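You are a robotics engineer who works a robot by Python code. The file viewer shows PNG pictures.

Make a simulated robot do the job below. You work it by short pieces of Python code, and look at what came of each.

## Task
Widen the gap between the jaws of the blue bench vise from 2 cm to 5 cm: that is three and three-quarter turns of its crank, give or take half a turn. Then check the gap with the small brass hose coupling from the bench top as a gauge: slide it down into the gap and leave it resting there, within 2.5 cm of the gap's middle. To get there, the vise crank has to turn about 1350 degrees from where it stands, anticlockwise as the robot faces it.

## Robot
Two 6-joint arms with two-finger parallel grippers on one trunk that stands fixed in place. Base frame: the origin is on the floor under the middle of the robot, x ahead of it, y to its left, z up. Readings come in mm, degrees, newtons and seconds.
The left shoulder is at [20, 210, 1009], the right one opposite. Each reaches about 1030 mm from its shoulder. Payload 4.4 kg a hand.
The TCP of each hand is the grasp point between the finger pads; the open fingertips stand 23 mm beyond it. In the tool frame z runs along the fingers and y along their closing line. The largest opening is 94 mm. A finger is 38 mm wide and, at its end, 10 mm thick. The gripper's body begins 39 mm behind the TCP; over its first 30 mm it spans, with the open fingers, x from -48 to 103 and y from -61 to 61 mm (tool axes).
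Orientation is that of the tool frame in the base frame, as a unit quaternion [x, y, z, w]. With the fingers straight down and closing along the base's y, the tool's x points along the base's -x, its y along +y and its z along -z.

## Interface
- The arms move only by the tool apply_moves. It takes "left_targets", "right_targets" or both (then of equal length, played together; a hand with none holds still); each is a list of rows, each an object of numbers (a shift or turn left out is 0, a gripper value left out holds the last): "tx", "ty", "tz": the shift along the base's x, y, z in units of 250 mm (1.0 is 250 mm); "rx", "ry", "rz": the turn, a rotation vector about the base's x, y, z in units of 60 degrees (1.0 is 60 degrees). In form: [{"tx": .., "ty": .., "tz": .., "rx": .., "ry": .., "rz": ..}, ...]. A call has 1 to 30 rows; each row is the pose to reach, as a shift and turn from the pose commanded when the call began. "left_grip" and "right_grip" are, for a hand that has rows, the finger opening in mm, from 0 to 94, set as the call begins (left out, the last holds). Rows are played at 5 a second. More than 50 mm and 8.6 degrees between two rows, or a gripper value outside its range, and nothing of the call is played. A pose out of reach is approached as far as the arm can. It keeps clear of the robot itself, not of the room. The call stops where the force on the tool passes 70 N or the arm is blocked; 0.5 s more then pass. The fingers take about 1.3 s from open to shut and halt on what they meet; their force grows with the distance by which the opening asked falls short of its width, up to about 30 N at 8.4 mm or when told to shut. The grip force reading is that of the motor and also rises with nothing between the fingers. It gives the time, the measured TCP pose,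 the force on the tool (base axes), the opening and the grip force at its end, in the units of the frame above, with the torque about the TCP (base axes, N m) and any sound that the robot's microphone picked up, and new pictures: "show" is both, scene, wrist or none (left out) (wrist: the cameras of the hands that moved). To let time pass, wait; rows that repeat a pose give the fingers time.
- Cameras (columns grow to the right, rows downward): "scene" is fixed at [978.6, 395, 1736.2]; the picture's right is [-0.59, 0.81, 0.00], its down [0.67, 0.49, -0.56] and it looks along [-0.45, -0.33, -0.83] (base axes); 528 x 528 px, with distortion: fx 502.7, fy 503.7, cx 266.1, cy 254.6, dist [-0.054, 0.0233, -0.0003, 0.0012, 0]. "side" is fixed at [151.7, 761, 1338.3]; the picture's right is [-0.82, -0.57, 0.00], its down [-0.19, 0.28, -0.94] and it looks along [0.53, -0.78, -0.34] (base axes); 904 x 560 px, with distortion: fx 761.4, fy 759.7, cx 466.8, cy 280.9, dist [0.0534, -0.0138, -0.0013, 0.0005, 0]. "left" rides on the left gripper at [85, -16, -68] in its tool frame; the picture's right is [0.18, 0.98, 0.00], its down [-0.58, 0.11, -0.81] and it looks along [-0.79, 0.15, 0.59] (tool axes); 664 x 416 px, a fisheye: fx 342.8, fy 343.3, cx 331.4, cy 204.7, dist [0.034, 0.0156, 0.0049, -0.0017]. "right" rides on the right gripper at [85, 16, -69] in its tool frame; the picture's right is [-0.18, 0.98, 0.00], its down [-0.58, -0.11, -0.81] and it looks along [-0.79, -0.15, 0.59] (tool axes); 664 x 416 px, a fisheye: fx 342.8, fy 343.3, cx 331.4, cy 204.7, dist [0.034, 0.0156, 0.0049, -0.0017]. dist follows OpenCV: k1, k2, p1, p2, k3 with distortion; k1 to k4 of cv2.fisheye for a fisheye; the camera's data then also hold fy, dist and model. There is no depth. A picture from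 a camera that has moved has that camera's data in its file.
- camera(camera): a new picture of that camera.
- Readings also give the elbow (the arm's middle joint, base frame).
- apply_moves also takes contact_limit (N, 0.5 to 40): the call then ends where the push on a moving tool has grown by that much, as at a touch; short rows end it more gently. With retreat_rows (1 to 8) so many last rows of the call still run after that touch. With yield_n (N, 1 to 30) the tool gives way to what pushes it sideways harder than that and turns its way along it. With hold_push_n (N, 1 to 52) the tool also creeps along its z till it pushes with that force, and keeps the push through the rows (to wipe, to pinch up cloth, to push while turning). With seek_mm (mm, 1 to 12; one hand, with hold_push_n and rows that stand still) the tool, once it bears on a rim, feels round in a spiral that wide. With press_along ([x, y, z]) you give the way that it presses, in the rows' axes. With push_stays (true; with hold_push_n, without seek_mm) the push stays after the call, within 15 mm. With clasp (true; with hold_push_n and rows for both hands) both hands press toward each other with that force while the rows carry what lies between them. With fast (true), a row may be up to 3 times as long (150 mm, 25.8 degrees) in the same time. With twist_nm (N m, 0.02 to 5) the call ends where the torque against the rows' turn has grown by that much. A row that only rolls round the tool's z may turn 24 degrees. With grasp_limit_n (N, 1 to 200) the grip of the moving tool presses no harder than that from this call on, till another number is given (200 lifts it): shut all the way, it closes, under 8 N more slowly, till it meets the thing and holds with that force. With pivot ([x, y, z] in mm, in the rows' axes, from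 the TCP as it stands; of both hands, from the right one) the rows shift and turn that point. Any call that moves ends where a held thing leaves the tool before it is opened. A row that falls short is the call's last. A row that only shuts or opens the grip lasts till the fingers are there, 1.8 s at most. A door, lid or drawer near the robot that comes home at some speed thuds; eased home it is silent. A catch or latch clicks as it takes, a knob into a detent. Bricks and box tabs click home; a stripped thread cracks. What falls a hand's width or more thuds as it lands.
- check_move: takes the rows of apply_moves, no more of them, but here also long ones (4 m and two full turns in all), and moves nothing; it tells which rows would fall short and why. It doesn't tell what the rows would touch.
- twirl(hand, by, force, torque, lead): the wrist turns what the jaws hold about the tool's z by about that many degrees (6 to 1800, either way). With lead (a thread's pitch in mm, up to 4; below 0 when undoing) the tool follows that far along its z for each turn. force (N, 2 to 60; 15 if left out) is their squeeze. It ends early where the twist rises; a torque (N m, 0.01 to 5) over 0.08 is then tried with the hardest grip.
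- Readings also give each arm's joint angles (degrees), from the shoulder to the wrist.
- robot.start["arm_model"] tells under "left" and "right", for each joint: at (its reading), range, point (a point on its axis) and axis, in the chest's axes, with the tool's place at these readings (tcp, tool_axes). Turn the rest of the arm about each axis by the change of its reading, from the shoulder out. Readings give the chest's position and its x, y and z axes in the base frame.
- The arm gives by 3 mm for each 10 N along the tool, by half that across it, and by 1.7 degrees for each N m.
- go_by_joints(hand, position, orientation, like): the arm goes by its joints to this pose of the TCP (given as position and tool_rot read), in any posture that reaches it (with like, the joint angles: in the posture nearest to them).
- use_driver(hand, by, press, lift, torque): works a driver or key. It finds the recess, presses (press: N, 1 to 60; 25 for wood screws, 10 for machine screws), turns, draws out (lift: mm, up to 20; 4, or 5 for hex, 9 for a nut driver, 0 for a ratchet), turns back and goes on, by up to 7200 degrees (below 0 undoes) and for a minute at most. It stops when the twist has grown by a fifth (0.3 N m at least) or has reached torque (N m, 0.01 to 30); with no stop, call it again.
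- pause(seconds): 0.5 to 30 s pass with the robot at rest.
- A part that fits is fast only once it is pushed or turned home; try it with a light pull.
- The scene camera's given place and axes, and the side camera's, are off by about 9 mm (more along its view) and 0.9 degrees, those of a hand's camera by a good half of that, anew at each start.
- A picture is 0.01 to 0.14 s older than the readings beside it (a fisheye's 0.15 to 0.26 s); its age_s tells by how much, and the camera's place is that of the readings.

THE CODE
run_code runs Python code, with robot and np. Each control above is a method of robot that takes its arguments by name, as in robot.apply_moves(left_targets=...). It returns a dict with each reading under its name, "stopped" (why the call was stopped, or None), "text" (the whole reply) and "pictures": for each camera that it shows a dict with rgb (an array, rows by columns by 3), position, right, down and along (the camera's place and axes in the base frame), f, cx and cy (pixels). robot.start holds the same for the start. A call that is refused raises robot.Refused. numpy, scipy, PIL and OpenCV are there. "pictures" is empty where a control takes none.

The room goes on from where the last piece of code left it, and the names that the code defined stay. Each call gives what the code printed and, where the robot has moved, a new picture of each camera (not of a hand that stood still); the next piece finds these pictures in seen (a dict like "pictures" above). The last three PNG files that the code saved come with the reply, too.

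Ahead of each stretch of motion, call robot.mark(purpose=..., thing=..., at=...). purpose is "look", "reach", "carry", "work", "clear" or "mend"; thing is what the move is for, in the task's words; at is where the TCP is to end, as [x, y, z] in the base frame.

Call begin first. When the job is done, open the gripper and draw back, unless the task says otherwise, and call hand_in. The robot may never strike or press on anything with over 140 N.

Request:
begin()

```text
The code runs in /workdir/runs/start0.
t: 0.0
left_position: [539.4, 191.6, 1194.6]
left_tool_rot: [0.0, 1.0, 0.001, -0.001]
left_ft_force: [-0.1, 0.2, -0.3]
left_wrist_torque: [0.02, 0.0, 0.0]
left_grip_width: 93.8
left_grip_force: 0.1
left_joint angles: [-22.3, 16.5, 0.0, 99.1, -19.4, 73.2, 29.4]
left_elbow: [179.7, 296.7, 1439.3]
right_position: [561.7, -234.2, 1205.4]
right_tool_rot: [0.0, 1.0, 0.0, 0.002]
right_ft_force: [0.4, 0.0, -0.4]
right_wrist_torque: [0.01, 0.0, 0.0]
right_grip_width: 93.9
right_grip_force: 0.0
right_joint angles: [-17.9, 17.4, 0.0, 94.0, -19.7, 75.8, 24.0]
right_elbow: [190.1, -307.1, 1432.0]
chest position: [-1.1, -0.4, 1009.6]
chest axes: [[1.0, 0.0, 0.0], [0.0, 1.0, 0.0], [0.0, 0.0, 1.0]]
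at 0 s; pictures: scene, right, left, side
```

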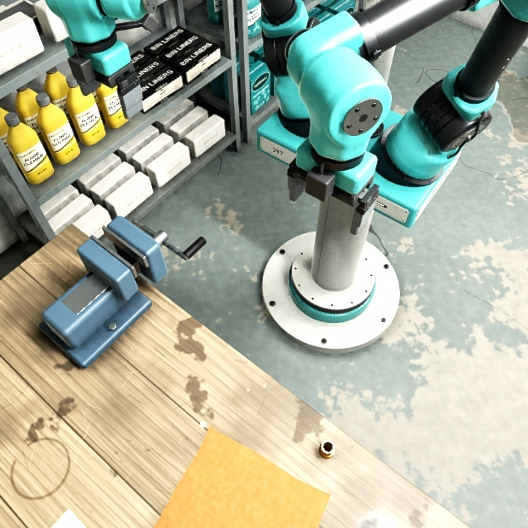

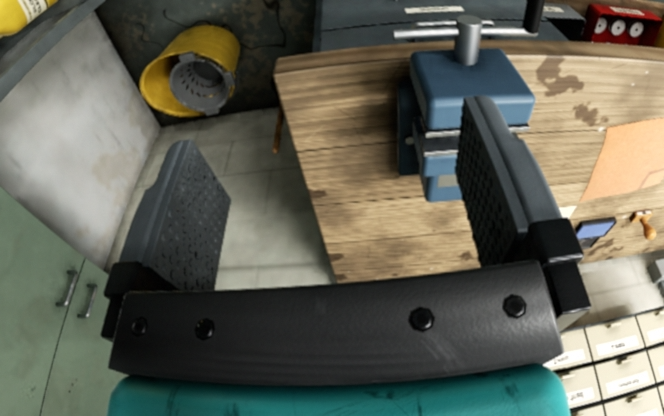

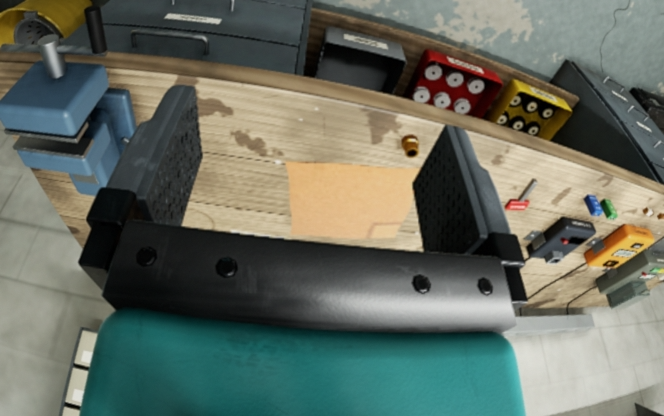

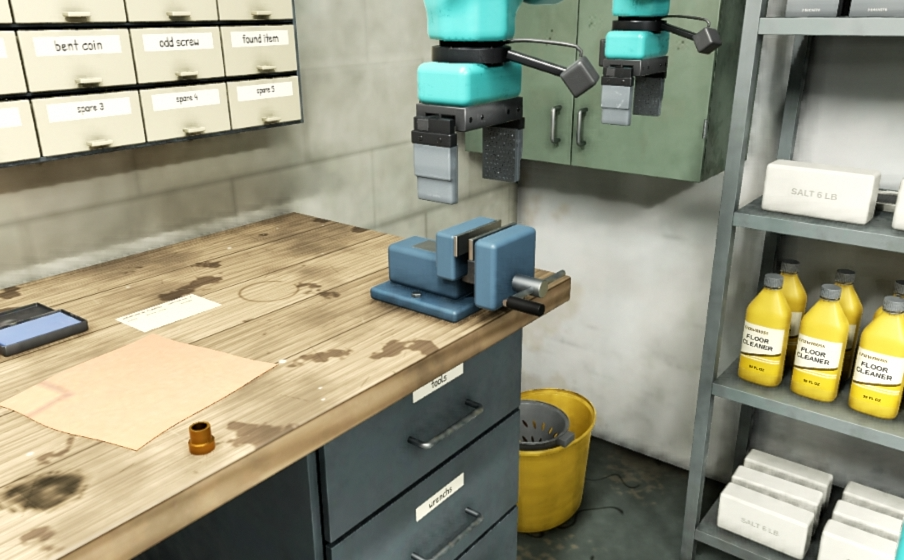

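```python
from PIL import Image
import cv2, json
S=robot.start
print(S.keys())
for k,p in S['pictures'].items():
    print(k,{a:b for a,b in p.items() if a!='rgb'})
print(S['arm_model'])
def crop(p,box,s,name):
    im=Image.fromarray(p['rgb']).crop(box); im=im.resize((int(im.width*s),int(im.height*s)),Image.BICUBIC); im.save(name)
P0=S['pictures']
crop(P0['scene'],(20,190,230,380),5,'a.png')
crop(P0['side'],(360,200,590,340),5,'b.png')
crop(P0['right'],(370,0,590,210),5,'c.png')
```

```text
dict_keys(['stopped', 'text', 't', 'left_position', 'left_tool_rot', 'left_ft_force', 'left_wrist_torque', 'left_grip_width', 'left_grip_force', 'left_joint angles', 'left_elbow', 'right_position', 'right_tool_rot', 'right_ft_force', 'right_wrist_torque', 'right_grip_width', 'right_grip_force', 'right_joint angles', 'right_elbow', 'chest position', 'chest axes', 'pictures', 'arm_model'])
scene {'position': array([ 978.6,  395. , 1736.2]), 'right': array([-0.5914,  0.8064,  0.    ]), 'down': array([ 0.6706,  0.4918, -0.5554]), 'along': array([-0.4479, -0.3284, -0.8316]), 'f': 502.7, 'cx': 266.1, 'cy': 254.6, 'fy': 503.7, 'dist': array([-0.054 ,  0.0233, -0.0003,  0.0012,  0.    ]), 'model': 'radial', 'age_s': 0.095}
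right {'position': array([ 476.2, -217.8, 1273.3]), 'right': array([ 1.817e-01,  9.833e-01, -3.000e-04]), 'down': array([ 0.5802, -0.107 ,  0.8075]), 'along': array([ 0.794 , -0.1468, -0.59  ]), 'f': 342.8, 'cx': 331.4, 'cy': 204.7, 'fy': 343.3, 'dist': array([ 0.034 ,  0.0156,  0.0049, -0.0017]), 'model': 'fisheye', 'age_s': 0.203}
left {'position': array([ 453.8,  176. , 1262.4]), 'right': array([-1.841e-01,  9.829e-01, -9.000e-04]), 'down': array([0.581 , 0.1095, 0.8065]), 'along': array([ 0.7927,  0.148 , -0.5913]), 'f': 342.8, 'cx': 331.4, 'cy': 204.7, 'fy': 343.3, 'dist': array([ 0.034 ,  0.0156,  0.0049, -0.0017]), 'model': 'fisheye', 'age_s': 0.175}
side {'position': array([ 151.7,  761. , 1338.3]), 'right': array([-0.825 , -0.5651,  0.    ]), 'down': array([-0.1928,  0.2815, -0.94  ]), 'along': array([ 0.5312, -0.7755, -0.3412]), 'f': 761.4, 'cx': 466.8, 'cy': 280.9, 'fy': 759.7, 'dist': array([ 0.0534, -0.0138, -0.0013,  0.0005,  0.    ]), 'model': 'radial', 'age_s': 0.071}
{'left': {'at': [-22.29, 16.52, 0.0, 99.1, -19.36, 73.17, 29.36], 'range': [[-129.0, 129.0], [-84.0, 118.0], [0.0, 0.0], [2.0, 147.0], [-164.0, 164.0], [-115.0, 115.0], [-172.0, 172.0]], 'point': [[20.0, 148.4, -167.7], [20.0, 209.6, 0.0], [56.9, 241.5, 131.5], [179.4, 298.0, 432.6], [294.7, 248.7, 435.4], [539.5, 192.0, 362.6], [539.6, 192.0, 292.6]], 'axis': [[0.0, 0.3429, 0.9394], [0.3792, 0.8692, -0.3173], [0.0, 0.0, 0.0], [0.3792, 0.8692, -0.3173], [-0.8343, 0.4695, 0.289], [0.4905, 0.8715, 0.0001], [-0.0005, 0.0002, 1.0]], 'slides': [False, False, False, False, False, False, False], 'tcp': [539.6, 191.9, 185.6], 'tool_axes': [[-1.0, 0.0002, -0.0005], [0.0002, 1.0, -0.0002], [0.0005, -0.0002, -1.0]]}, 'right': {'at': [-17.94, 17.39, 0.0, 94.01, -19.71, 75.79, 24.01], 'range': [[-129.0,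 129.0], [-84.0, 118.0], [0.0, 0.0], [2.0, 147.0], [-164.0, 164.0], [-115.0, 115.0], [-172.0, 172.0]], 'point': [[20.0, -148.4, -167.7], [20.0, -209.6, 0.0], [59.9, -243.4, 130.2], [190.2, -306.7, 426.5], [309.5, -268.7, 435.0], [561.3, -233.8, 373.5], [561.4, -233.8, 303.5]], 'axis': [[0.0, 0.3429, -0.9394], [-0.308, 0.8937, 0.3262], [0.0, 0.0, 0.0], [-0.308, 0.8937, 0.3262], [0.8858, 0.3945, -0.2445], [-0.407, 0.9134, -0.0008], [0.0012, -0.0003, -1.0]], 'slides': [False, False, False, False, False, False, False], 'tcp': [561.5, -233.9, 196.5], 'tool_axes': [[-1.0, -0.0001, -0.0012], [-0.0001, 1.0, -0.0003], [0.0012, -0.0003, -1.0]]}}
at 0 s; pictures: a.png, b.png, c.png
```

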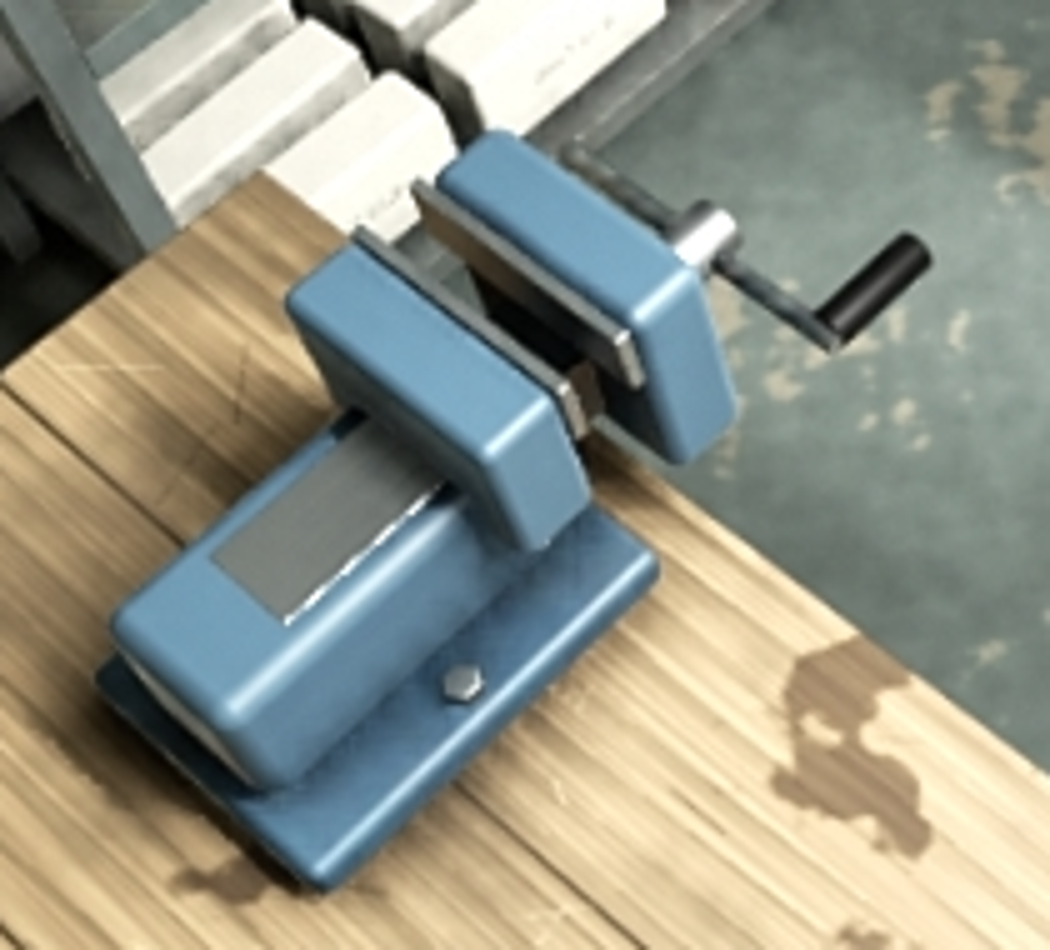

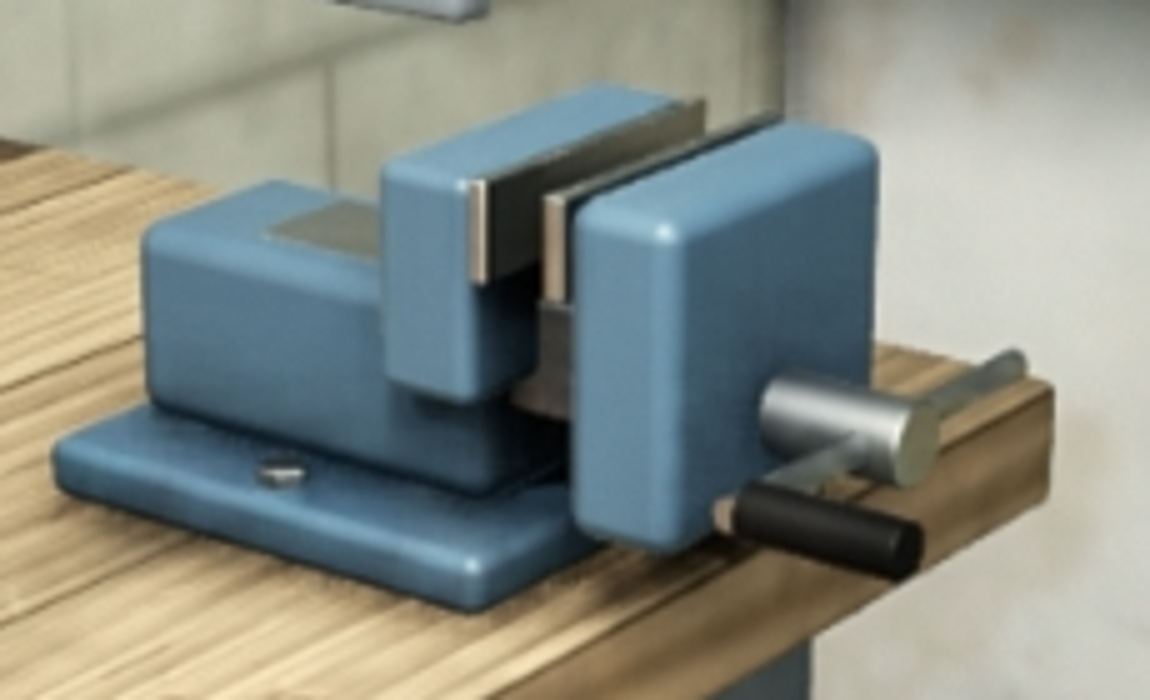

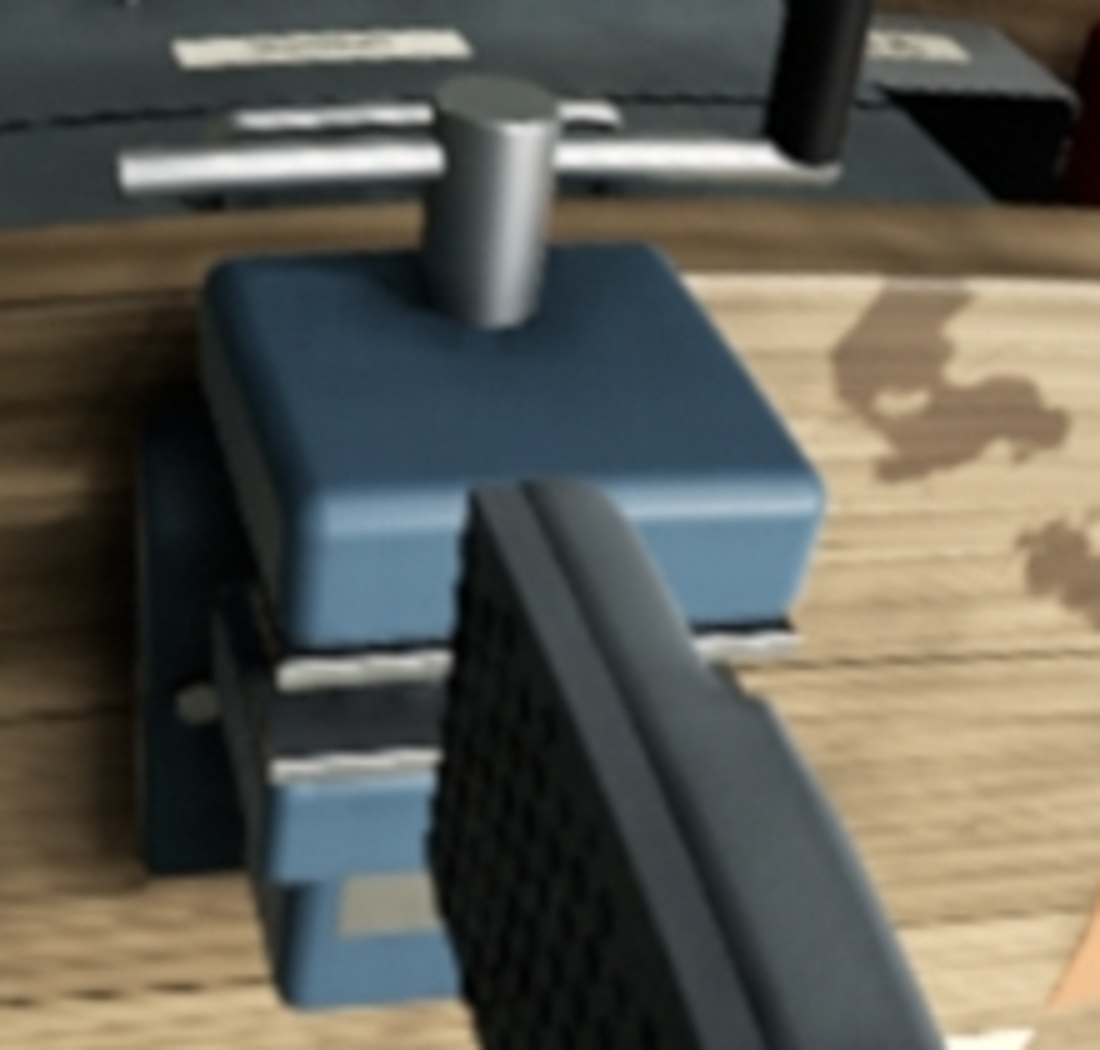

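```python
from scipy.spatial.transform import Rotation as Rot
from scipy.optimize import least_squares
def Kof(p): return np.array([[p['f'],0,p['cx']],[0,p['fy'],p['cy']],[0,0,1.]])
def Rof(p): return np.array([p['right'],p['down'],p['along']]).T
def ray(p,uv):
    pt=np.array([[uv]],dtype=np.float64)
    if p['model']=='fisheye': n=cv2.fisheye.undistortPoints(pt,Kof(p),np.array(p['dist']))[0,0]
    else: n=cv2.undistortPoints(pt,Kof(p),np.array(p['dist']))[0,0]
    d=Rof(p)@np.array([n[0],n[1],1]); return np.array(p['position'],float),d/np.linalg.norm(d)
def proj(p,X):
    X=np.atleast_2d(np.array(X,float)); c=(X-p['position'])@Rof(p)
    if p['model']=='fisheye':
        r=np.hypot(c[:,0],c[:,1]); th=np.arctan2(r,c[:,2]); k=p['dist']
        td=th*(1+k[0]*th**2+k[1]*th**4+k[2]*th**6+k[3]*th**8)
        uv=np.c_[p['f']*td*c[:,0]/r+p['cx'],p['fy']*td*c[:,1]/r+p['cy']]
    else:
        uv=cv2.projectPoints(c.reshape(-1,1,3),np.zeros(3),np.zeros(3),Kof(p),np.array(p['dist']))[0].reshape(-1,2)
    return uv if len(uv)>1 else uv[0]
def tri(obs):
    A=np.zeros((3,3));b=np.zeros(3);rs=[]
    for p,uv in obs:
        o,d=ray(p,uv);M=np.eye(3)-np.outer(d,d);A+=M;b+=M@o;rs.append((o,M))
    X=np.linalg.solve(A,b)
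    return X.round(1),[round(float(np.linalg.norm(M@(X-o))),1) for o,M in rs]
def onz(p,uv,z):
    o,d=ray(p,uv);return o+d*(z-o[2])/d[2]
crop(P0['left'],(0,0,200,200),5,'a.png')
crop(P0['side'],(170,405,235,470),12,'b.png')
crop(P0['scene'],(300,425,355,475),12,'c.png')
```

```text
at 0 s; pictures: a.png, b.png, c.png
```

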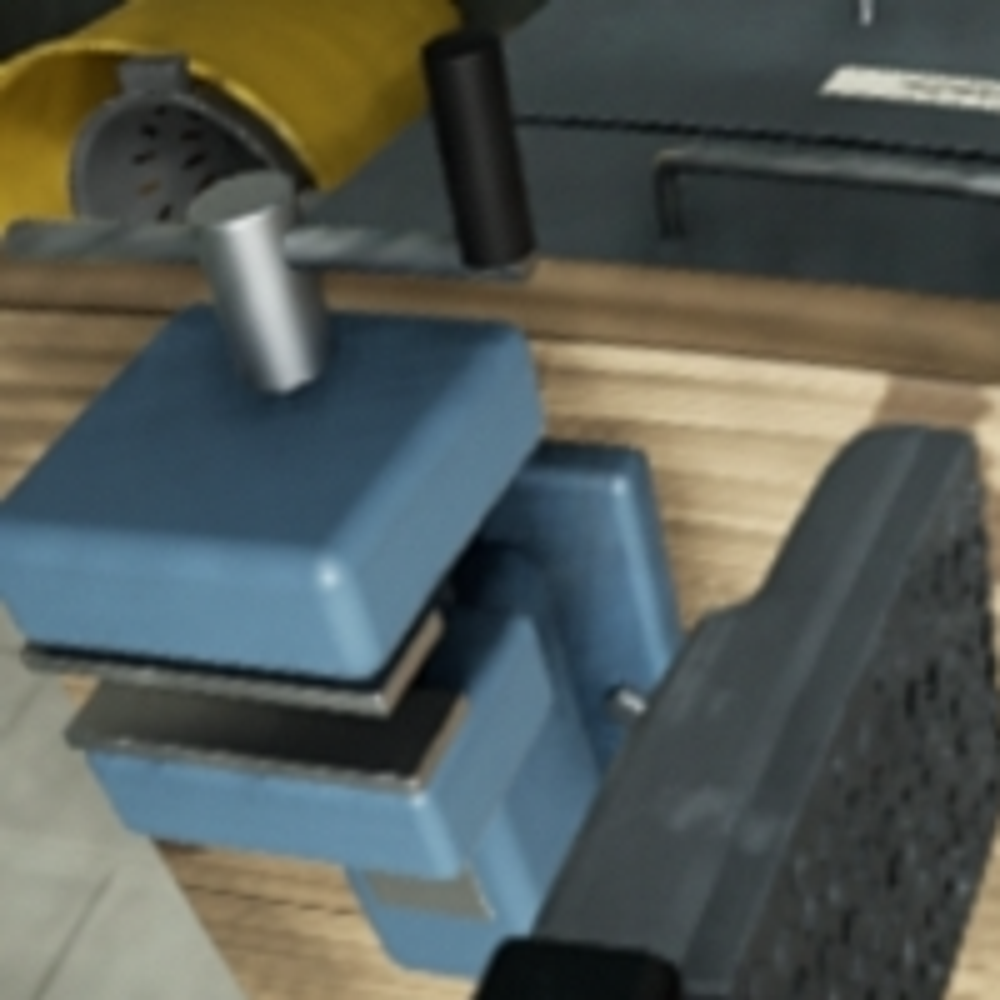

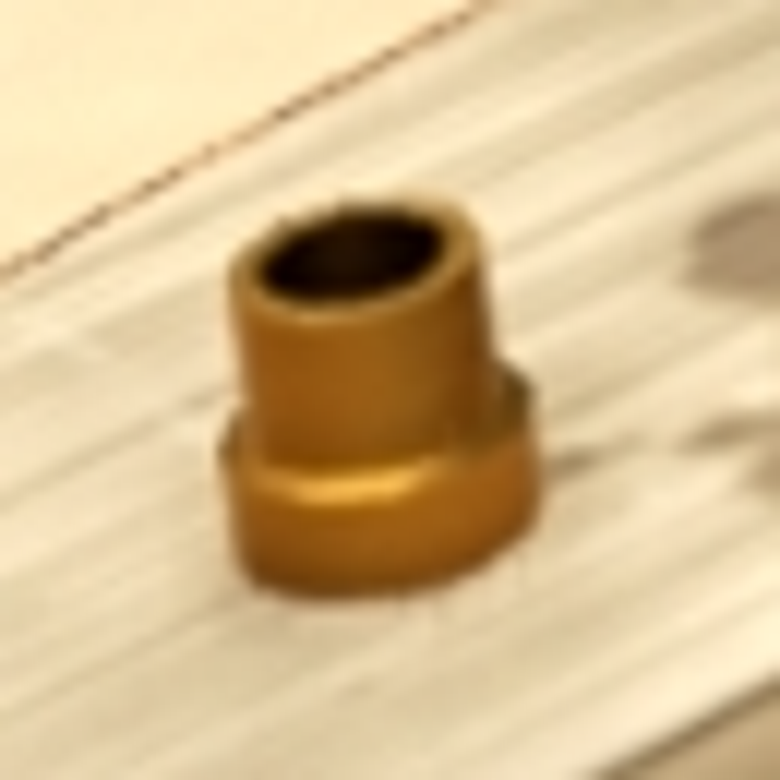

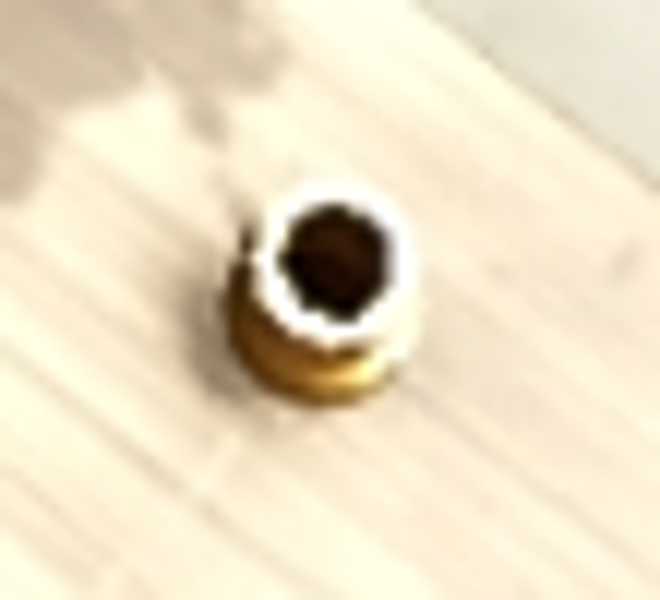

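```python
def c2p(box,s): return lambda u,v:(box[0]+u/s-0.5,box[1]+v/s-0.5)
sc=c2p((20,190),5); sd=c2p((360,200),5); rt=c2p((370,0),5); lf=c2p((0,0),5)
F={
'hub_end':{'side':sd(916,443),'right':rt(495,98),'left':lf(242,198)},
'handle_end':{'side':sd(906,549),'left':lf(463,45),'scene':sc(914,252)},
'bar_p':{'side':sd(724,517),'right':rt(838,166),'left':lf(533,260),'scene':sc(835,343)},
'bar_m':{'side':sd(1016,364),'right':rt(120,172),'left':lf(8,243),'scene':sc(565,152)},
'fix_p':{'side':sd(487,183),'left':lf(420,780),'scene':sc(568,382)},
'fix_m':{'side':sd(704,99),'right':rt(272,765),'left':lf(68,737),'scene':sc(362,227)},
'mov_p':{'side':sd(547,197),'right':rt(797,647),'left':lf(385,714),'scene':sc(617,340)},
'mov_m':{'side':sd(767,110),'right':rt(278,690),'left':lf(24,665),'scene':sc(412,187)},
'bolt':{'side':sd(282,468),'scene':sc(463,682),'left':lf(628,700)},
'anv_p':{'scene':sc(287,623),'side':sd(265,235),'left':lf(492,917)},
'anv_m':{'scene':sc(213,562),'right':rt(338,935),'side':sd(350,200)},
'coup_top':{'side':c2p((170,405),12)(352,255),'scene':c2p((300,425),12)(335,260),'left':(411.5,151)},
'paper1':{'side':(277,364),'scene':(209,428),'left':(287,163)},
'paper2':{'side':(135,449),'scene':(330,494)},
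'spot':{'side':(282,361),'scene':(203,425),'left':(278,161)},
}
for k,o in F.items(): print(k,tri([(P0[c],uv) for c,uv in o.items()]))
def adj(p,d):
    q=dict(p); R=Rof(p)@Rot.from_rotvec(np.radians(d[3:6])).as_matrix()
    q['position']=p['position']+Rof(p)@d[:3]; q['right'],q['down'],q['along']=R.T; return q
cams=['scene','side','left','right']
sig={'scene':[5,5,8,.55,.55,.55],'side':[5,5,8,.55,.55,.55],'left':[3,3,4,.3,.3,.3],'right':[3,3,4,.3,.3,.3]}
OBS=[(k,c,P0[c],uv) for k,o in F.items() for c,uv in o.items()]
def ba(OBS,extra=None):
    names=sorted({o[0] for o in OBS})
    x0=np.r_[np.zeros(24),np.concatenate([tri([(o[2],o[3]) for o in OBS if o[0]==n])[0] for n in names])]
    def res(x):
        D={c:x[6*i:6*i+6] for i,c in enumerate(cams)}; X={n:x[24+3*i:27+3*i] for i,n in enumerate(names)}
        r=[D[c]/np.array(sig[c]) for c in cams]
        for n,c,p,uv in OBS: r.append((proj(adj(p,D[c]),X[n])-uv)/0.7)
        if extra: r.append(extra(X))
        return np.concatenate(r)
    s=least_squares(res,x0,loss='soft_l1',f_scale=2);x=s.x
    return {c:x[6*i:6*i+6] for i,c in enumerate(cams)},{n:x[24+3*i:27+3*i] for i,n in enumerate(names)},s
D,X,s=ba(OBS)
np.set_printoptions(suppress=True,precision=2,linewidth=150)
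print(D);[print(k,v.round(1)) for k,v in X.items()];print(np.abs(s.fun[24:]).max(),s.fun[24:].std())
crop(P0['left'],(380,120,440,175),12,'a.png')
```

```text
hub_end (array([ 621.7, -109.1,  964.2]), [6.2, 2.9, 7.2])
handle_end (array([592.6, -39.3, 958.3]), [12.3, 5.1, 12.3])
bar_p (array([642.9, -33.8, 959. ]), [10.6, 1.4, 5.3, 11.0])
bar_m (array([ 636. , -185.1,  957.2]), [12.6, 1.4, 4.6, 13.7])
fix_p (array([ 738.5,  -61.1, 1026.6]), [12.1, 5.7, 10.4])
fix_m (array([ 734.6, -168.4, 1026.6]), [12.4, 0.8, 6.1, 11.8])
mov_p (array([ 715.4,  -58.3, 1028. ]), [11.1, 1.8, 5.7, 11.1])
mov_m (array([ 711.5, -167.6, 1026.9]), [12.2, 2.0, 7.4, 12.4])
bolt (array([818.6, -69.7, 921.3]), [12.1, 11.9, 7.7])
anv_p (array([ 850.3, -101.7,  981.2]), [12.4, 12.2, 5.8])
anv_m (array([ 850.3, -138.8,  985.3]), [13.2, 1.4, 12.9])
coup_top (array([769.7, 353.6, 923. ]), [8.6, 10.3, 6.3])
paper1 (array([851.7, 180.4, 899.7]), [10.8, 11.6, 4.3])
paper2 (array([822.8, 396.7, 905.3]), [8.0, 8.0])
spot (array([854. , 167.8, 897.2]), [10.4, 12.1, 6.1])
{'scene': array([-0.05, -1.3 ,  1.21,  0.73,  0.01,  0.81]), 'side': array([-0.76,  4.66, -0.94, -0.24, -0.07,  0.23]), 'left': array([-0.79,  3.84, -5.24, -0.08,  0.21, -0.14]), 'right': array([ 0.47, -2.18,  3.84,  0.12, -0.07,  0.03])}
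anv_m [ 844.2 -141.6  984.7]
anv_p [ 846.  -102.6  983.8]
bar_m [ 632.3 -186.2  960. ]
bar_p [640.2 -35.9 959.6]
bolt [814.7 -71.  923.4]
coup_top [767.2 352.8 923.5]
fix_m [ 730.5 -169.7 1028.5]
fix_p [ 734.7  -61.8 1028.7]
handle_end [589.1 -41.3 959.1]
hub_end [ 624.2 -111.4  958.5]
mov_m [ 707.7 -169.2 1029. ]
mov_p [ 712.   -60.5 1029. ]
paper1 [848.5 178.8 900.4]
paper2 [819.6 393.7 899.9]
spot [850.9 166.2 898.3]
1.9273698108427848 0.6904685616136558
at 0 s; pictures: a.png
```

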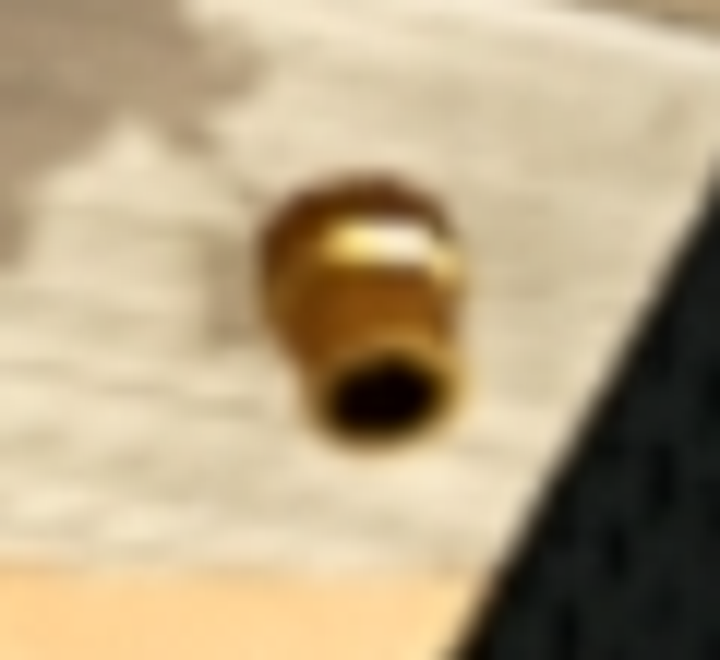

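```python
AM=S['arm_model']; CH=np.array(S['chest position'])
def fk(h,q,allp=False):
    m=AM[h]; R=np.eye(3); t=np.zeros(3); pts=[]
    for i in range(7):
        a=np.array(m['axis'][i]); p=np.array(m['point'][i]); pts.append(R@p+t+CH)
        if np.linalg.norm(a)<.5: continue
        Ri=Rot.from_rotvec(a/np.linalg.norm(a)*np.radians(q[i]-m['at'][i])).as_matrix()
        t=R@(p-Ri@p)+t; R=R@Ri
    P=R@np.array(m['tcp'])+t+CH; T=R@np.array(m['tool_axes']).T
    return (P,T,pts) if allp else (P,T)
idx=[0,1,3,4,5,6]
def ik(h,P,T,q0):
    def res(x):
        q=np.zeros(7);q[idx]=x;p,t=fk(h,q)
        return np.r_[p-P,300*Rot.from_matrix(t@T.T).as_rotvec()]
    rg=np.array(AM[h]['range'])[idx]
    s=least_squares(res,np.clip(np.array(q0)[idx],rg[:,0]+.1,rg[:,1]-.1),bounds=(rg[:,0],rg[:,1]));q=np.zeros(7);q[idx]=s.x
    return q,np.linalg.norm(s.fun)
yaw=-2.7
RZ=lambda a:Rot.from_euler('z',a,degrees=True).as_matrix()
RY=lambda a:Rot.from_euler('y',a,degrees=True).as_matrix()
TD=np.diag([-1.,1,-1])
av=RZ(yaw)@[1,0,0]; bv=RZ(yaw)@[0,1,0]; zv=np.array([0,0,1.])
hub=X['hub_end']
for k,v in X.items(): print(k,((v-hub)@RZ(yaw)).round(1))
for pitch in (90,75):
    T=RZ(yaw)@RY(-pitch)@TD
    q=np.array([0,20,0,120,0,-60,0.])
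    for back in (0,30,90):
      for th in range(0,360,90):
        P=hub+av*(-18-back)+68.5*(bv*np.cos(np.radians(th))-zv*np.sin(np.radians(th)))
        q,e=ik('right',P,T,q); print(pitch,back,th,P.round(),q.round(),round(e,1),fk('right',q,True)[2][3].round())
```

```text
anv_m [221.2 -19.8  26.2]
anv_p [221.2  19.2  25.3]
bar_m [ 11.7 -74.4   1.5]
bar_p [12.5 76.1  1.1]
bolt [188.4  49.3 -35.2]
coup_top [121.  470.4 -35. ]
fix_m [109.  -53.2  70. ]
fix_p [108.1  54.7  70.2]
handle_end [-38.3  68.4   0.6]
hub_end [0. 0. 0.]
mov_m [ 86.1 -53.8  70.5]
mov_p [85.4 55.  70.5]
paper1 [210.4 300.4 -58.1]
paper2 [171.4 513.8 -58.7]
spot [213.4 288.  -60.2]
90 0 0 [609. -42. 959.] [-28.  51.   0. 123.  30. -86. -23.] 0.0 [ 365. -128. 1316.]
90 0 90 [ 606. -111.  890.] [-18.  57.   0. 126.  20. -94. -19.] 0.0 [ 413. -169. 1260.]
90 0 180 [ 603. -179.  959.] [-12.  44.   0. 132.  15. -87. -21.] 0.0 [ 366. -244. 1324.]
90 0 270 [ 606. -111. 1027.] [-23.  39.   0. 128.  26. -79. -26.] 0.0 [ 318. -205. 1371.]
90 30 0 [579. -41. 959.] [-30.  51.   0. 127.  32. -89. -21.] 0.0 [ 358. -118. 1321.]
90 30 90 [ 576. -109.  890.] [-19.  57.   0. 131.  22. -98. -17.] 0.0 [ 411. -158. 1262.]
90 30 180 [ 573. -178.  959.] [-14.  44.   0. 137.  16. -91. -20.] 0.0 [ 363. -238. 1328.]
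90 30 270 [ 576. -109. 1027.] [-25.  38.   0. 132.  28. -82. -25.] 0.0 [ 310. -200. 1378.]
90 90 0 [520. -38. 959.] [-34.  52.   0. 134.  37. -96. -17.] 0.0 [ 343.  -92. 1328.]
90 90 90 [ 516. -106.  890.] [ -23.   59.    0.  138.   26. -107.  -12.] 0.0 [ 409. -129. 1258.]
90 90 180 [ 513. -175.  959.] [ -16.   44.    0.  145.   19. -100.  -17.] 0.0 [ 361. -220. 1331.]
90 90 270 [ 516. -106. 1027.] [-29.  37.   0. 141.  32. -89. -21.] 0.0 [ 294. -184. 1389.]
75 0 0 [609. -42. 959.] [-28.  46.   0. 121.  39. -66. -29.] 0.0 [ 340. -149. 1347.]
75 0 90 [ 606. -111.  890.] [-19.  51.   0. 126.  27. -74. -22.] 0.0 [ 387. -182. 1300.]
75 0 180 [ 603. -179.  959.] [-14.  38.   0. 130.  23. -66. -25.] 0.0 [ 331. -255. 1357.]
75 0 270 [ 606. -111. 1027.] [-24.  34.   0. 124.  37. -59. -34.] 0.0 [ 287. -224. 1395.]
75 30 0 [579. -41. 959.] [-30.  45.   0. 125.  40. -69. -27.] 0.0 [ 331. -142. 1354.]
75 30 90 [ 576. -109.  890.] [-20.  51.   0. 130.  28. -78. -20.] 0.0 [ 383. -174. 1304.]
75 30 180 [ 573. -178.  959.] [-15.  37.   0. 135.  24. -70. -24.] 0.0 [ 325. -251. 1363.]
75 30 270 [ 576. -109. 1027.] [-26.  32.   0. 129.  38. -61. -32.] 0.0 [ 275. -222. 1403.]
75 90 0 [520. -38. 959.] [-35.  45.   0. 133.  43. -75. -22.] 0.0 [ 312. -122. 1365.]
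75 90 90 [ 516. -106.  890.] [-24.  52.   0. 139.  31. -86. -15.] 0.0 [ 377. -148. 1307.]
75 90 180 [ 513. -175.  959.] [-18.  37.   0. 144.  26. -77. -20.] 0.0 [ 315. -239. 1372.]
75 90 270 [ 516. -106. 1027.] [-30.  30.   0. 137.  40. -67. -29.] 0.0 [ 253. -214. 1416.]
at 0 s; pictures: none, as the robot has not moved
```

```python
TR=RZ(yaw)@RY(-90)@TD
Ppre=X['handle_end']-av*50
qpre,e=ik('right',Ppre,TR,[-34,52,0,134,37,-96,-17]); print(Ppre,qpre,e,Rot.from_matrix(TR).as_quat())
q0=np.array(S['right_joint angles'])
for s_ in np.linspace(0,1,11):
    q=q0+(qpre-q0)*s_; P,T,pts=fk('right',q,True)
    print(round(s_,1),P.round(),'tips',(P+T@[0,57,23]).round(),(P+T@[0,-57,23]).round(),'cam',(P+T@[100,16,-69]).round(),'el',pts[3].round(),'wr',pts[5].round())
```

```text
[539.17 -38.95 959.07] [-32.62  51.21   0.   131.83  35.22 -93.42 -18.27] 6.160640607659168e-13 [ 0.02  0.71 -0.02  0.71]
0.0 [ 560. -235. 1206.] tips [ 561. -178. 1183.] [ 560. -292. 1183.] cam [ 460. -219. 1275.] el [ 189. -307. 1436.] wr [ 560. -235. 1383.]
0.1 [ 589. -169. 1156.] tips [ 586. -110. 1143.] [ 598. -222. 1125.] cam [ 481. -173. 1213.] el [ 212. -291. 1430.] wr [ 568. -199. 1330.]
0.2 [ 609. -109. 1114.] tips [ 604.  -48. 1109.] [ 625. -155. 1077.] cam [ 494. -126. 1154.] el [ 233. -274. 1422.] wr [ 567. -165. 1277.]
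0.3 [ 622.  -58. 1078.] tips [ 616.    3. 1080.] [ 644.  -99. 1039.] cam [ 503.  -80. 1099.] el [ 253. -256. 1414.] wr [ 559. -134. 1225.]
0.4 [ 629.  -19. 1048.] tips [ 624.   42. 1055.] [ 656.  -57. 1008.] cam [ 508.  -39. 1049.] el [ 271. -236. 1405.] wr [ 544. -106. 1176.]
0.5 [ 631.    6. 1021.] tips [ 629.   67. 1031.] [661. -31. 982.] cam [ 510.   -6. 1003.] el [ 288. -215. 1394.] wr [ 523.  -83. 1129.]
0.6 [627.  18. 997.] tips [ 628.   78. 1009.] [659. -22. 962.] cam [510.  16. 962.] el [ 303. -194. 1383.] wr [ 497.  -64. 1086.]
0.7 [617.  16. 977.] tips [623.  76. 988.] [649. -28. 948.] cam [506.  26. 925.] el [ 317. -172. 1370.] wr [ 467.  -49. 1047.]
0.8 [599.   3. 963.] tips [611.  63. 972.] [629. -46. 942.] cam [499.  22. 894.] el [ 329. -149. 1357.] wr [ 434.  -38. 1013.]
0.9 [573. -17. 957.] tips [592.  42. 961.] [599. -71. 945.] cam [488.   6. 872.] el [ 339. -126. 1342.] wr [399. -32. 983.]
1.0 [539. -39. 959.] tips [565.  17. 959.] [559. -97. 959.] cam [471. -20. 859.] el [ 348. -102. 1327.] wr [362. -31. 959.]
at 0 s; pictures: none, as the robot has not moved
```

```python
Rv=RZ(yaw)
boxes=[((-40,58,-10),(10,78,10)),((6,-76,-6),(18,76,6)),((0,-14,-14),(45,14,14)),((42,-58,-45),(150,58,72)),((75,-400,-900),(800,900,-58))]
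hp=np.array([[x,y,z] for x in(-19,19) for y in(-60,-47,47,60) for z in (23,0,-20)]+[[x,y,z] for x in(-48,0,50,103) for y in(-61,0,61) for z in (-39,-69,-120)])
def clear(P,T):
    w=(P+hp@T.T-hub)@Rv
    return min(np.linalg.norm(np.maximum(0,np.maximum(np.array(a)-w,w-np.array(b))),axis=1).min() for a,b in boxes)
for Pt in ([500,-40,960],[500,-60,980],[500,-60,1000],[510,-50,1010],[490,-60,1020],[520,-45,1030],[480,-50,980]):
  for pitch in (90,80):
    T=RZ(yaw)@RY(-pitch)@TD
    q,e=ik('right',np.array(Pt,float),T,qpre)
    L=[fk('right',q0+(q-q0)*s_) for s_ in np.linspace(0,1,31)]
    print(Pt,pitch,q.round(),round(e,1),'clear',round(min(clear(*l) for l in L)),'max x,y',np.max([l[0] for l in L],0).round())
```

```text
[500, -40, 960] 90 [-36.  52.   0. 137.  39. -97. -15.] 0.0 clear 0 max x,y [ 614.   28. 1206.]
[500, -40, 960] 80 [-36.  47.   0. 136.  42. -84. -18.] 0.0 clear 0 max x,y [ 600.   26. 1206.]
[500, -60, 980] 90 [-34.  47.   0. 139.  37. -96. -16.] 0.0 clear 0 max x,y [ 611.   12. 1206.]
[500, -60, 980] 80 [-35.  42.   0. 138.  41. -82. -20.] 0.0 clear 0 max x,y [ 597.   10. 1206.]
[500, -60, 1000] 90 [-35.  44.   0. 139.  38. -93. -18.] 0.0 clear 0 max x,y [ 607.   11. 1206.]
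[500, -60, 1000] 80 [-36.  39.   0. 138.  42. -79. -22.] 0.0 clear 0 max x,y [ 594.    9. 1206.]
[510, -50, 1010] 90 [-36.  43.   0. 137.  38. -91. -20.] 0.0 clear 0 max x,y [ 609.   16. 1206.]
[510, -50, 1010] 80 [-36.  38.   0. 135.  43. -77. -24.] 0.0 clear 5 max x,y [ 596.   14. 1206.]
[490, -60, 1020] 90 [-37.  41.   0. 140.  39. -92. -19.] 0.0 clear 2 max x,y [ 600.   13. 1206.]
[490, -60, 1020] 80 [-37.  36.   0. 139.  44. -78. -24.] 0.0 clear 16 max x,y [ 588.   11. 1206.]
[520, -45, 1030] 90 [-36.  40.   0. 135.  39. -87. -23.] 0.0 clear 21 max x,y [ 610.   16. 1206.]
[520, -45, 1030] 80 [-37.  36.   0. 133.  44. -74. -28.] 0.0 clear 27 max x,y [ 597.   14. 1206.]
[480, -50, 980] 90 [-37.  48.   0. 140.  40. -98. -14.] 0.0 clear 0 max x,y [ 604.   26. 1206.]
[480, -50, 980] 80 [-38.  43.   0. 140.  44. -84. -18.] 0.0 clear 0 max x,y [ 591.   24. 1206.]
at 0 s; pictures: none, as the robot has not moved
```

```python
for Pt in ([520,-70,1050],[510,-80,1060],[520,-90,1080],[505,-60,1040]):
  for pitch in (75,65,55):
    T=RZ(yaw)@RY(-pitch)@TD
    q,e=ik('right',np.array(Pt,float),T,qpre)
    L=[fk('right',q0+(q-q0)*s_) for s_ in np.linspace(0,1,31)]
    print(Pt,pitch,q.round(),round(e,1),'clear',round(min(clear(*l) for l in L)),'max x,y',np.max([l[0] for l in L],0).round())
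```

```text
[520, -70, 1050] 75 [-35.  30.   0. 133.  47. -64. -34.] 0.0 clear 49 max x,y [ 588.   -8. 1206.]
[520, -70, 1050] 65 [-33.  26.   0. 129.  56. -52. -44.] 0.0 clear 62 max x,y [ 580.  -13. 1206.]
[520, -70, 1050] 55 [-31.  24.   0. 124.  71. -41. -60.] 0.0 clear 70 max x,y [ 577.  -18. 1206.]
[510, -80, 1060] 75 [-35.  27.   0. 135.  47. -64. -34.] 0.0 clear 59 max x,y [ 583.  -15. 1206.]
[510, -80, 1060] 65 [-33.  24.   0. 130.  57. -51. -45.] 0.0 clear 72 max x,y [ 575.  -19. 1206.]
[510, -80, 1060] 55 [-31.  21.   0. 125.  72. -41. -61.] 0.0 clear 81 max x,y [ 571.  -25. 1206.]
[520, -90, 1080] 75 [-33.  24.   0. 133.  48. -60. -38.] 0.0 clear 70 max x,y [ 584.  -26. 1206.]
[520, -90, 1080] 65 [-32.  21.   0. 128.  59. -48. -50.] 0.0 clear 81 max x,y [ 577.  -30. 1206.]
[520, -90, 1080] 55 [-29.  19.   0. 123.  76. -38. -68.] 0.0 clear 87 max x,y [ 576.  -36. 1206.]
[505, -60, 1040] 75 [-37.  31.   0. 135.  48. -67. -31.] 0.0 clear 42 max x,y [ 584.    4. 1206.]
[505, -60, 1040] 65 [-35.  28.   0. 131.  57. -54. -41.] 0.0 clear 53 max x,y [ 576.   -1. 1206.]
[505, -60, 1040] 55 [-33.  25.   0. 126.  70. -43. -56.] 0.0 clear 64 max x,y [ 571.   -7. 1206.]
at 0 s; pictures: none, as the robot has not moved
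```

```python
def pose(r,h): return np.array(r[h+'_position'],float),Rot.from_quat(r[h+'_tool_rot']).as_matrix()
def row(dp,rv=(0,0,0)):
    return dict(tx=float(dp[0]/250),ty=float(dp[1]/250),tz=float(dp[2]/250),rx=float(rv[0]/60),ry=float(rv[1]/60),rz=float(rv[2]/60))
def rows_from(C,poses):
    return [row(P-C[0],np.degrees(Rot.from_matrix(T@C[1].T).as_rotvec())) for P,T in poses]
def line(C,P,T,n,ease=True):
    rv=Rot.from_matrix(T@C[1].T).as_rotvec(); out=[]
    for i in range(1,n+1):
        s=i/n
        if ease: s=0.5*s+0.5*(3*s*s-2*s**3)
        out.append((C[0]+(P-C[0])*s,Rot.from_rotvec(rv*s).as_matrix()@C[1]))
    return out
Pa=np.array([520.,-70,1050]);Ta=RZ(yaw)@RY(-68)@TD
qa,e=ik('right',Pa,Ta,qpre)
Pg=X['handle_end']+av*12
robot.mark(purpose='reach',thing='vise crank',at=Pg.round().tolist())
r=robot.go_by_joints(hand='right',position=Pa.tolist(),orientation=Rot.from_matrix(Ta).as_quat().tolist(),like=qa.tolist())
print(r['text'])
CR=(Pa,Ta)
if r['stopped'] is None and np.abs(np.array(r['right_joint angles'])-qa).max()<5:
    L=line(CR,Ppre,TR,5); print([round(clear(*l)) for l in L])
    print(robot.check_move(right_targets=rows_from(CR,L))['text'])
    r=robot.apply_moves(right_targets=rows_from(CR,L),right_grip=50); CR=L[-1]
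    print(r['text'])
```

```text
t: 4.4
left_position: [539.4, 191.7, 1194.6]
left_tool_rot: [0.0, 1.0, 0.001, -0.001]
left_ft_force: [0.1, 0.1, -0.3]
left_wrist_torque: [-0.02, -0.03, 0.0]
left_grip_width: 93.8
left_grip_force: 0.0
left_joint angles: [-22.3, 16.5, 0.0, 99.1, -19.4, 73.2, 29.4]
left_elbow: [179.7, 296.7, 1439.3]
right_position: [520.3, -70.3, 1049.2]
right_tool_rot: [0.022, 0.829, -0.015, 0.559]
right_ft_force: [-0.2, -0.4, 0.0]
right_wrist_torque: [0.04, -0.01, 0.0]
right_grip_width: 93.9
right_grip_force: 0.0
right_joint angles: [-34.0, 27.0, 0.0, 130.3, 53.5, -55.2, -40.6]
right_elbow: [223.5, -215.4, 1431.1]
chest position: [-1.1, -0.4, 1009.6]
chest axes: [[1.0, 0.0, 0.0], [0.0, 1.0, -0.0001], [0.0, 0.0001, 1.0]]
[65, 51, 43, 44, 45]
every row is in reach
t: 5.9
left_position: [539.3, 191.6, 1194.6]
left_tool_rot: [0.0, 1.0, 0.001, -0.001]
left_ft_force: [0.2, 0.2, 0.0]
left_wrist_torque: [0.01, -0.04, 0.0]
left_grip_width: 93.8
left_grip_force: 0.0
left_joint angles: [-22.3, 16.5, 0.0, 99.1, -19.4, 73.2, 29.4]
left_elbow: [179.7, 296.7, 1439.3]
right_position: [539.6, -40.0, 958.3]
right_tool_rot: [0.017, 0.708, -0.017, 0.705]
right_ft_force: [-0.4, 0.0, 0.7]
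right_wrist_torque: [-0.02, 0.0, 0.01]
right_grip_width: 50.7
right_grip_force: 0.1
right_joint angles: [-32.6, 51.1, 0.0, 131.9, 35.3, -93.2, -18.3]
right_elbow: [347.6, -101.4, 1326.5]
right joints allow a turn about the tool's z of: [190.0, -150.0]
chest position: [-1.2, -0.4, 1009.6]
chest axes: [[1.0, 0.0, 0.0001], [0.0, 1.0, 0.0], [-0.0001, 0.0, 1.0]]
at 6 s; pictures: scene, right, side
```

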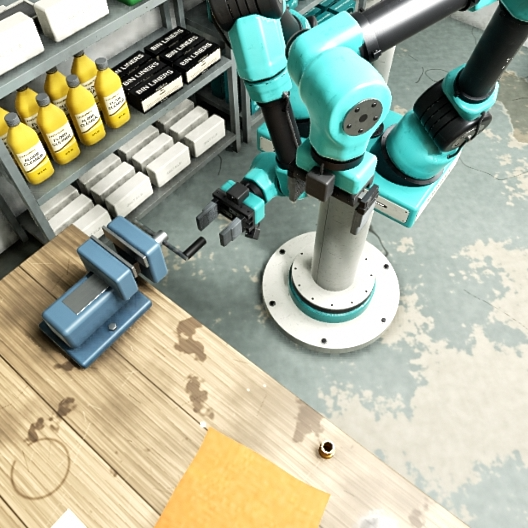

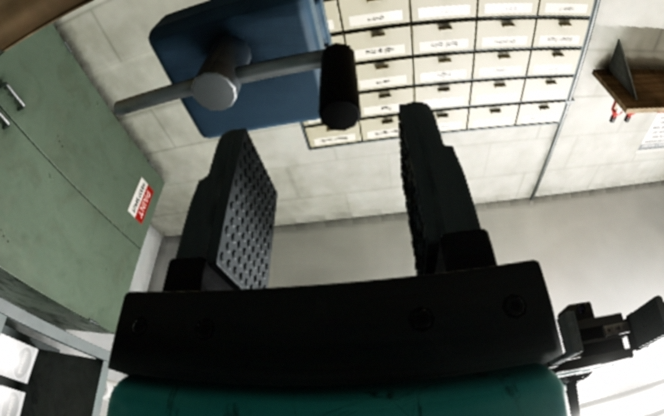

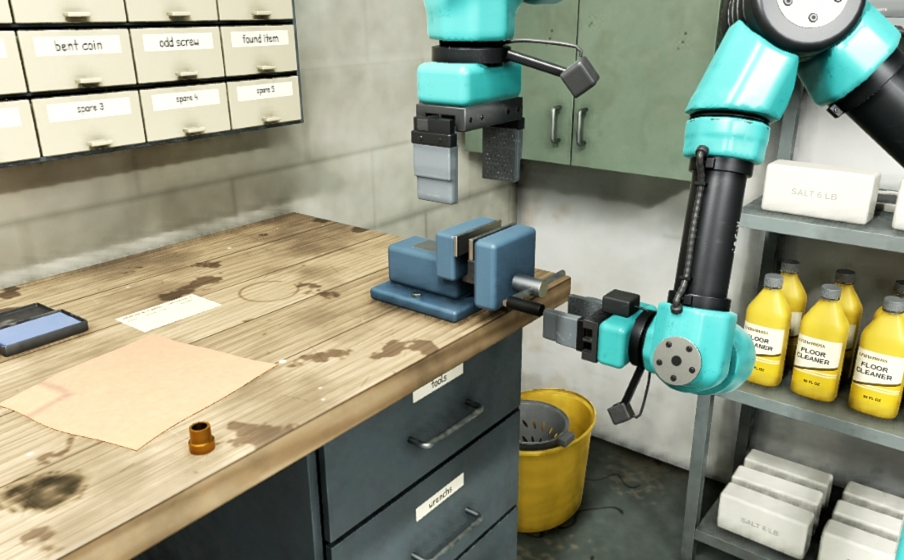

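```python
P1=dict(seen); r1=r
def cropg(p,box,s,name,g=1.0,pts=None):
    a=(255*(p['rgb']/255.)**g).astype(np.uint8)
    im=Image.fromarray(a).crop(box); im=np.array(im.resize((int(im.width*s),int(im.height*s)),Image.BICUBIC))
    if pts is not None:
        for u,v in np.atleast_2d(pts): cv2.circle(im,(int((u+.5-box[0])*s),int((v+.5-box[1])*s)),3,(255,0,0),-1)
    Image.fromarray(im).save(name)
Pm,Tm=pose(r1,'right')
pts=[X[k] for k in('hub_end','handle_end','bar_p','bar_m')]+[Pm+Tm@[x,y,23] for x in(-19,19) for y in(-25.3,25.3)]
cropg(P1['right'],(100,10,460,180),4,'a.png',.55,proj(adj(P1['right'],D['right']),pts))
cropg(P1['side'],(490,260,640,370),7,'b.png',.7,proj(adj(P1['side'],D['side']),pts))
cropg(P1['scene'],(140,180,270,280),8,'c.png',.8,proj(adj(P1['scene'],D['scene']),pts))
```

```text
at 6 s; pictures: a.png, b.png, c.png
```

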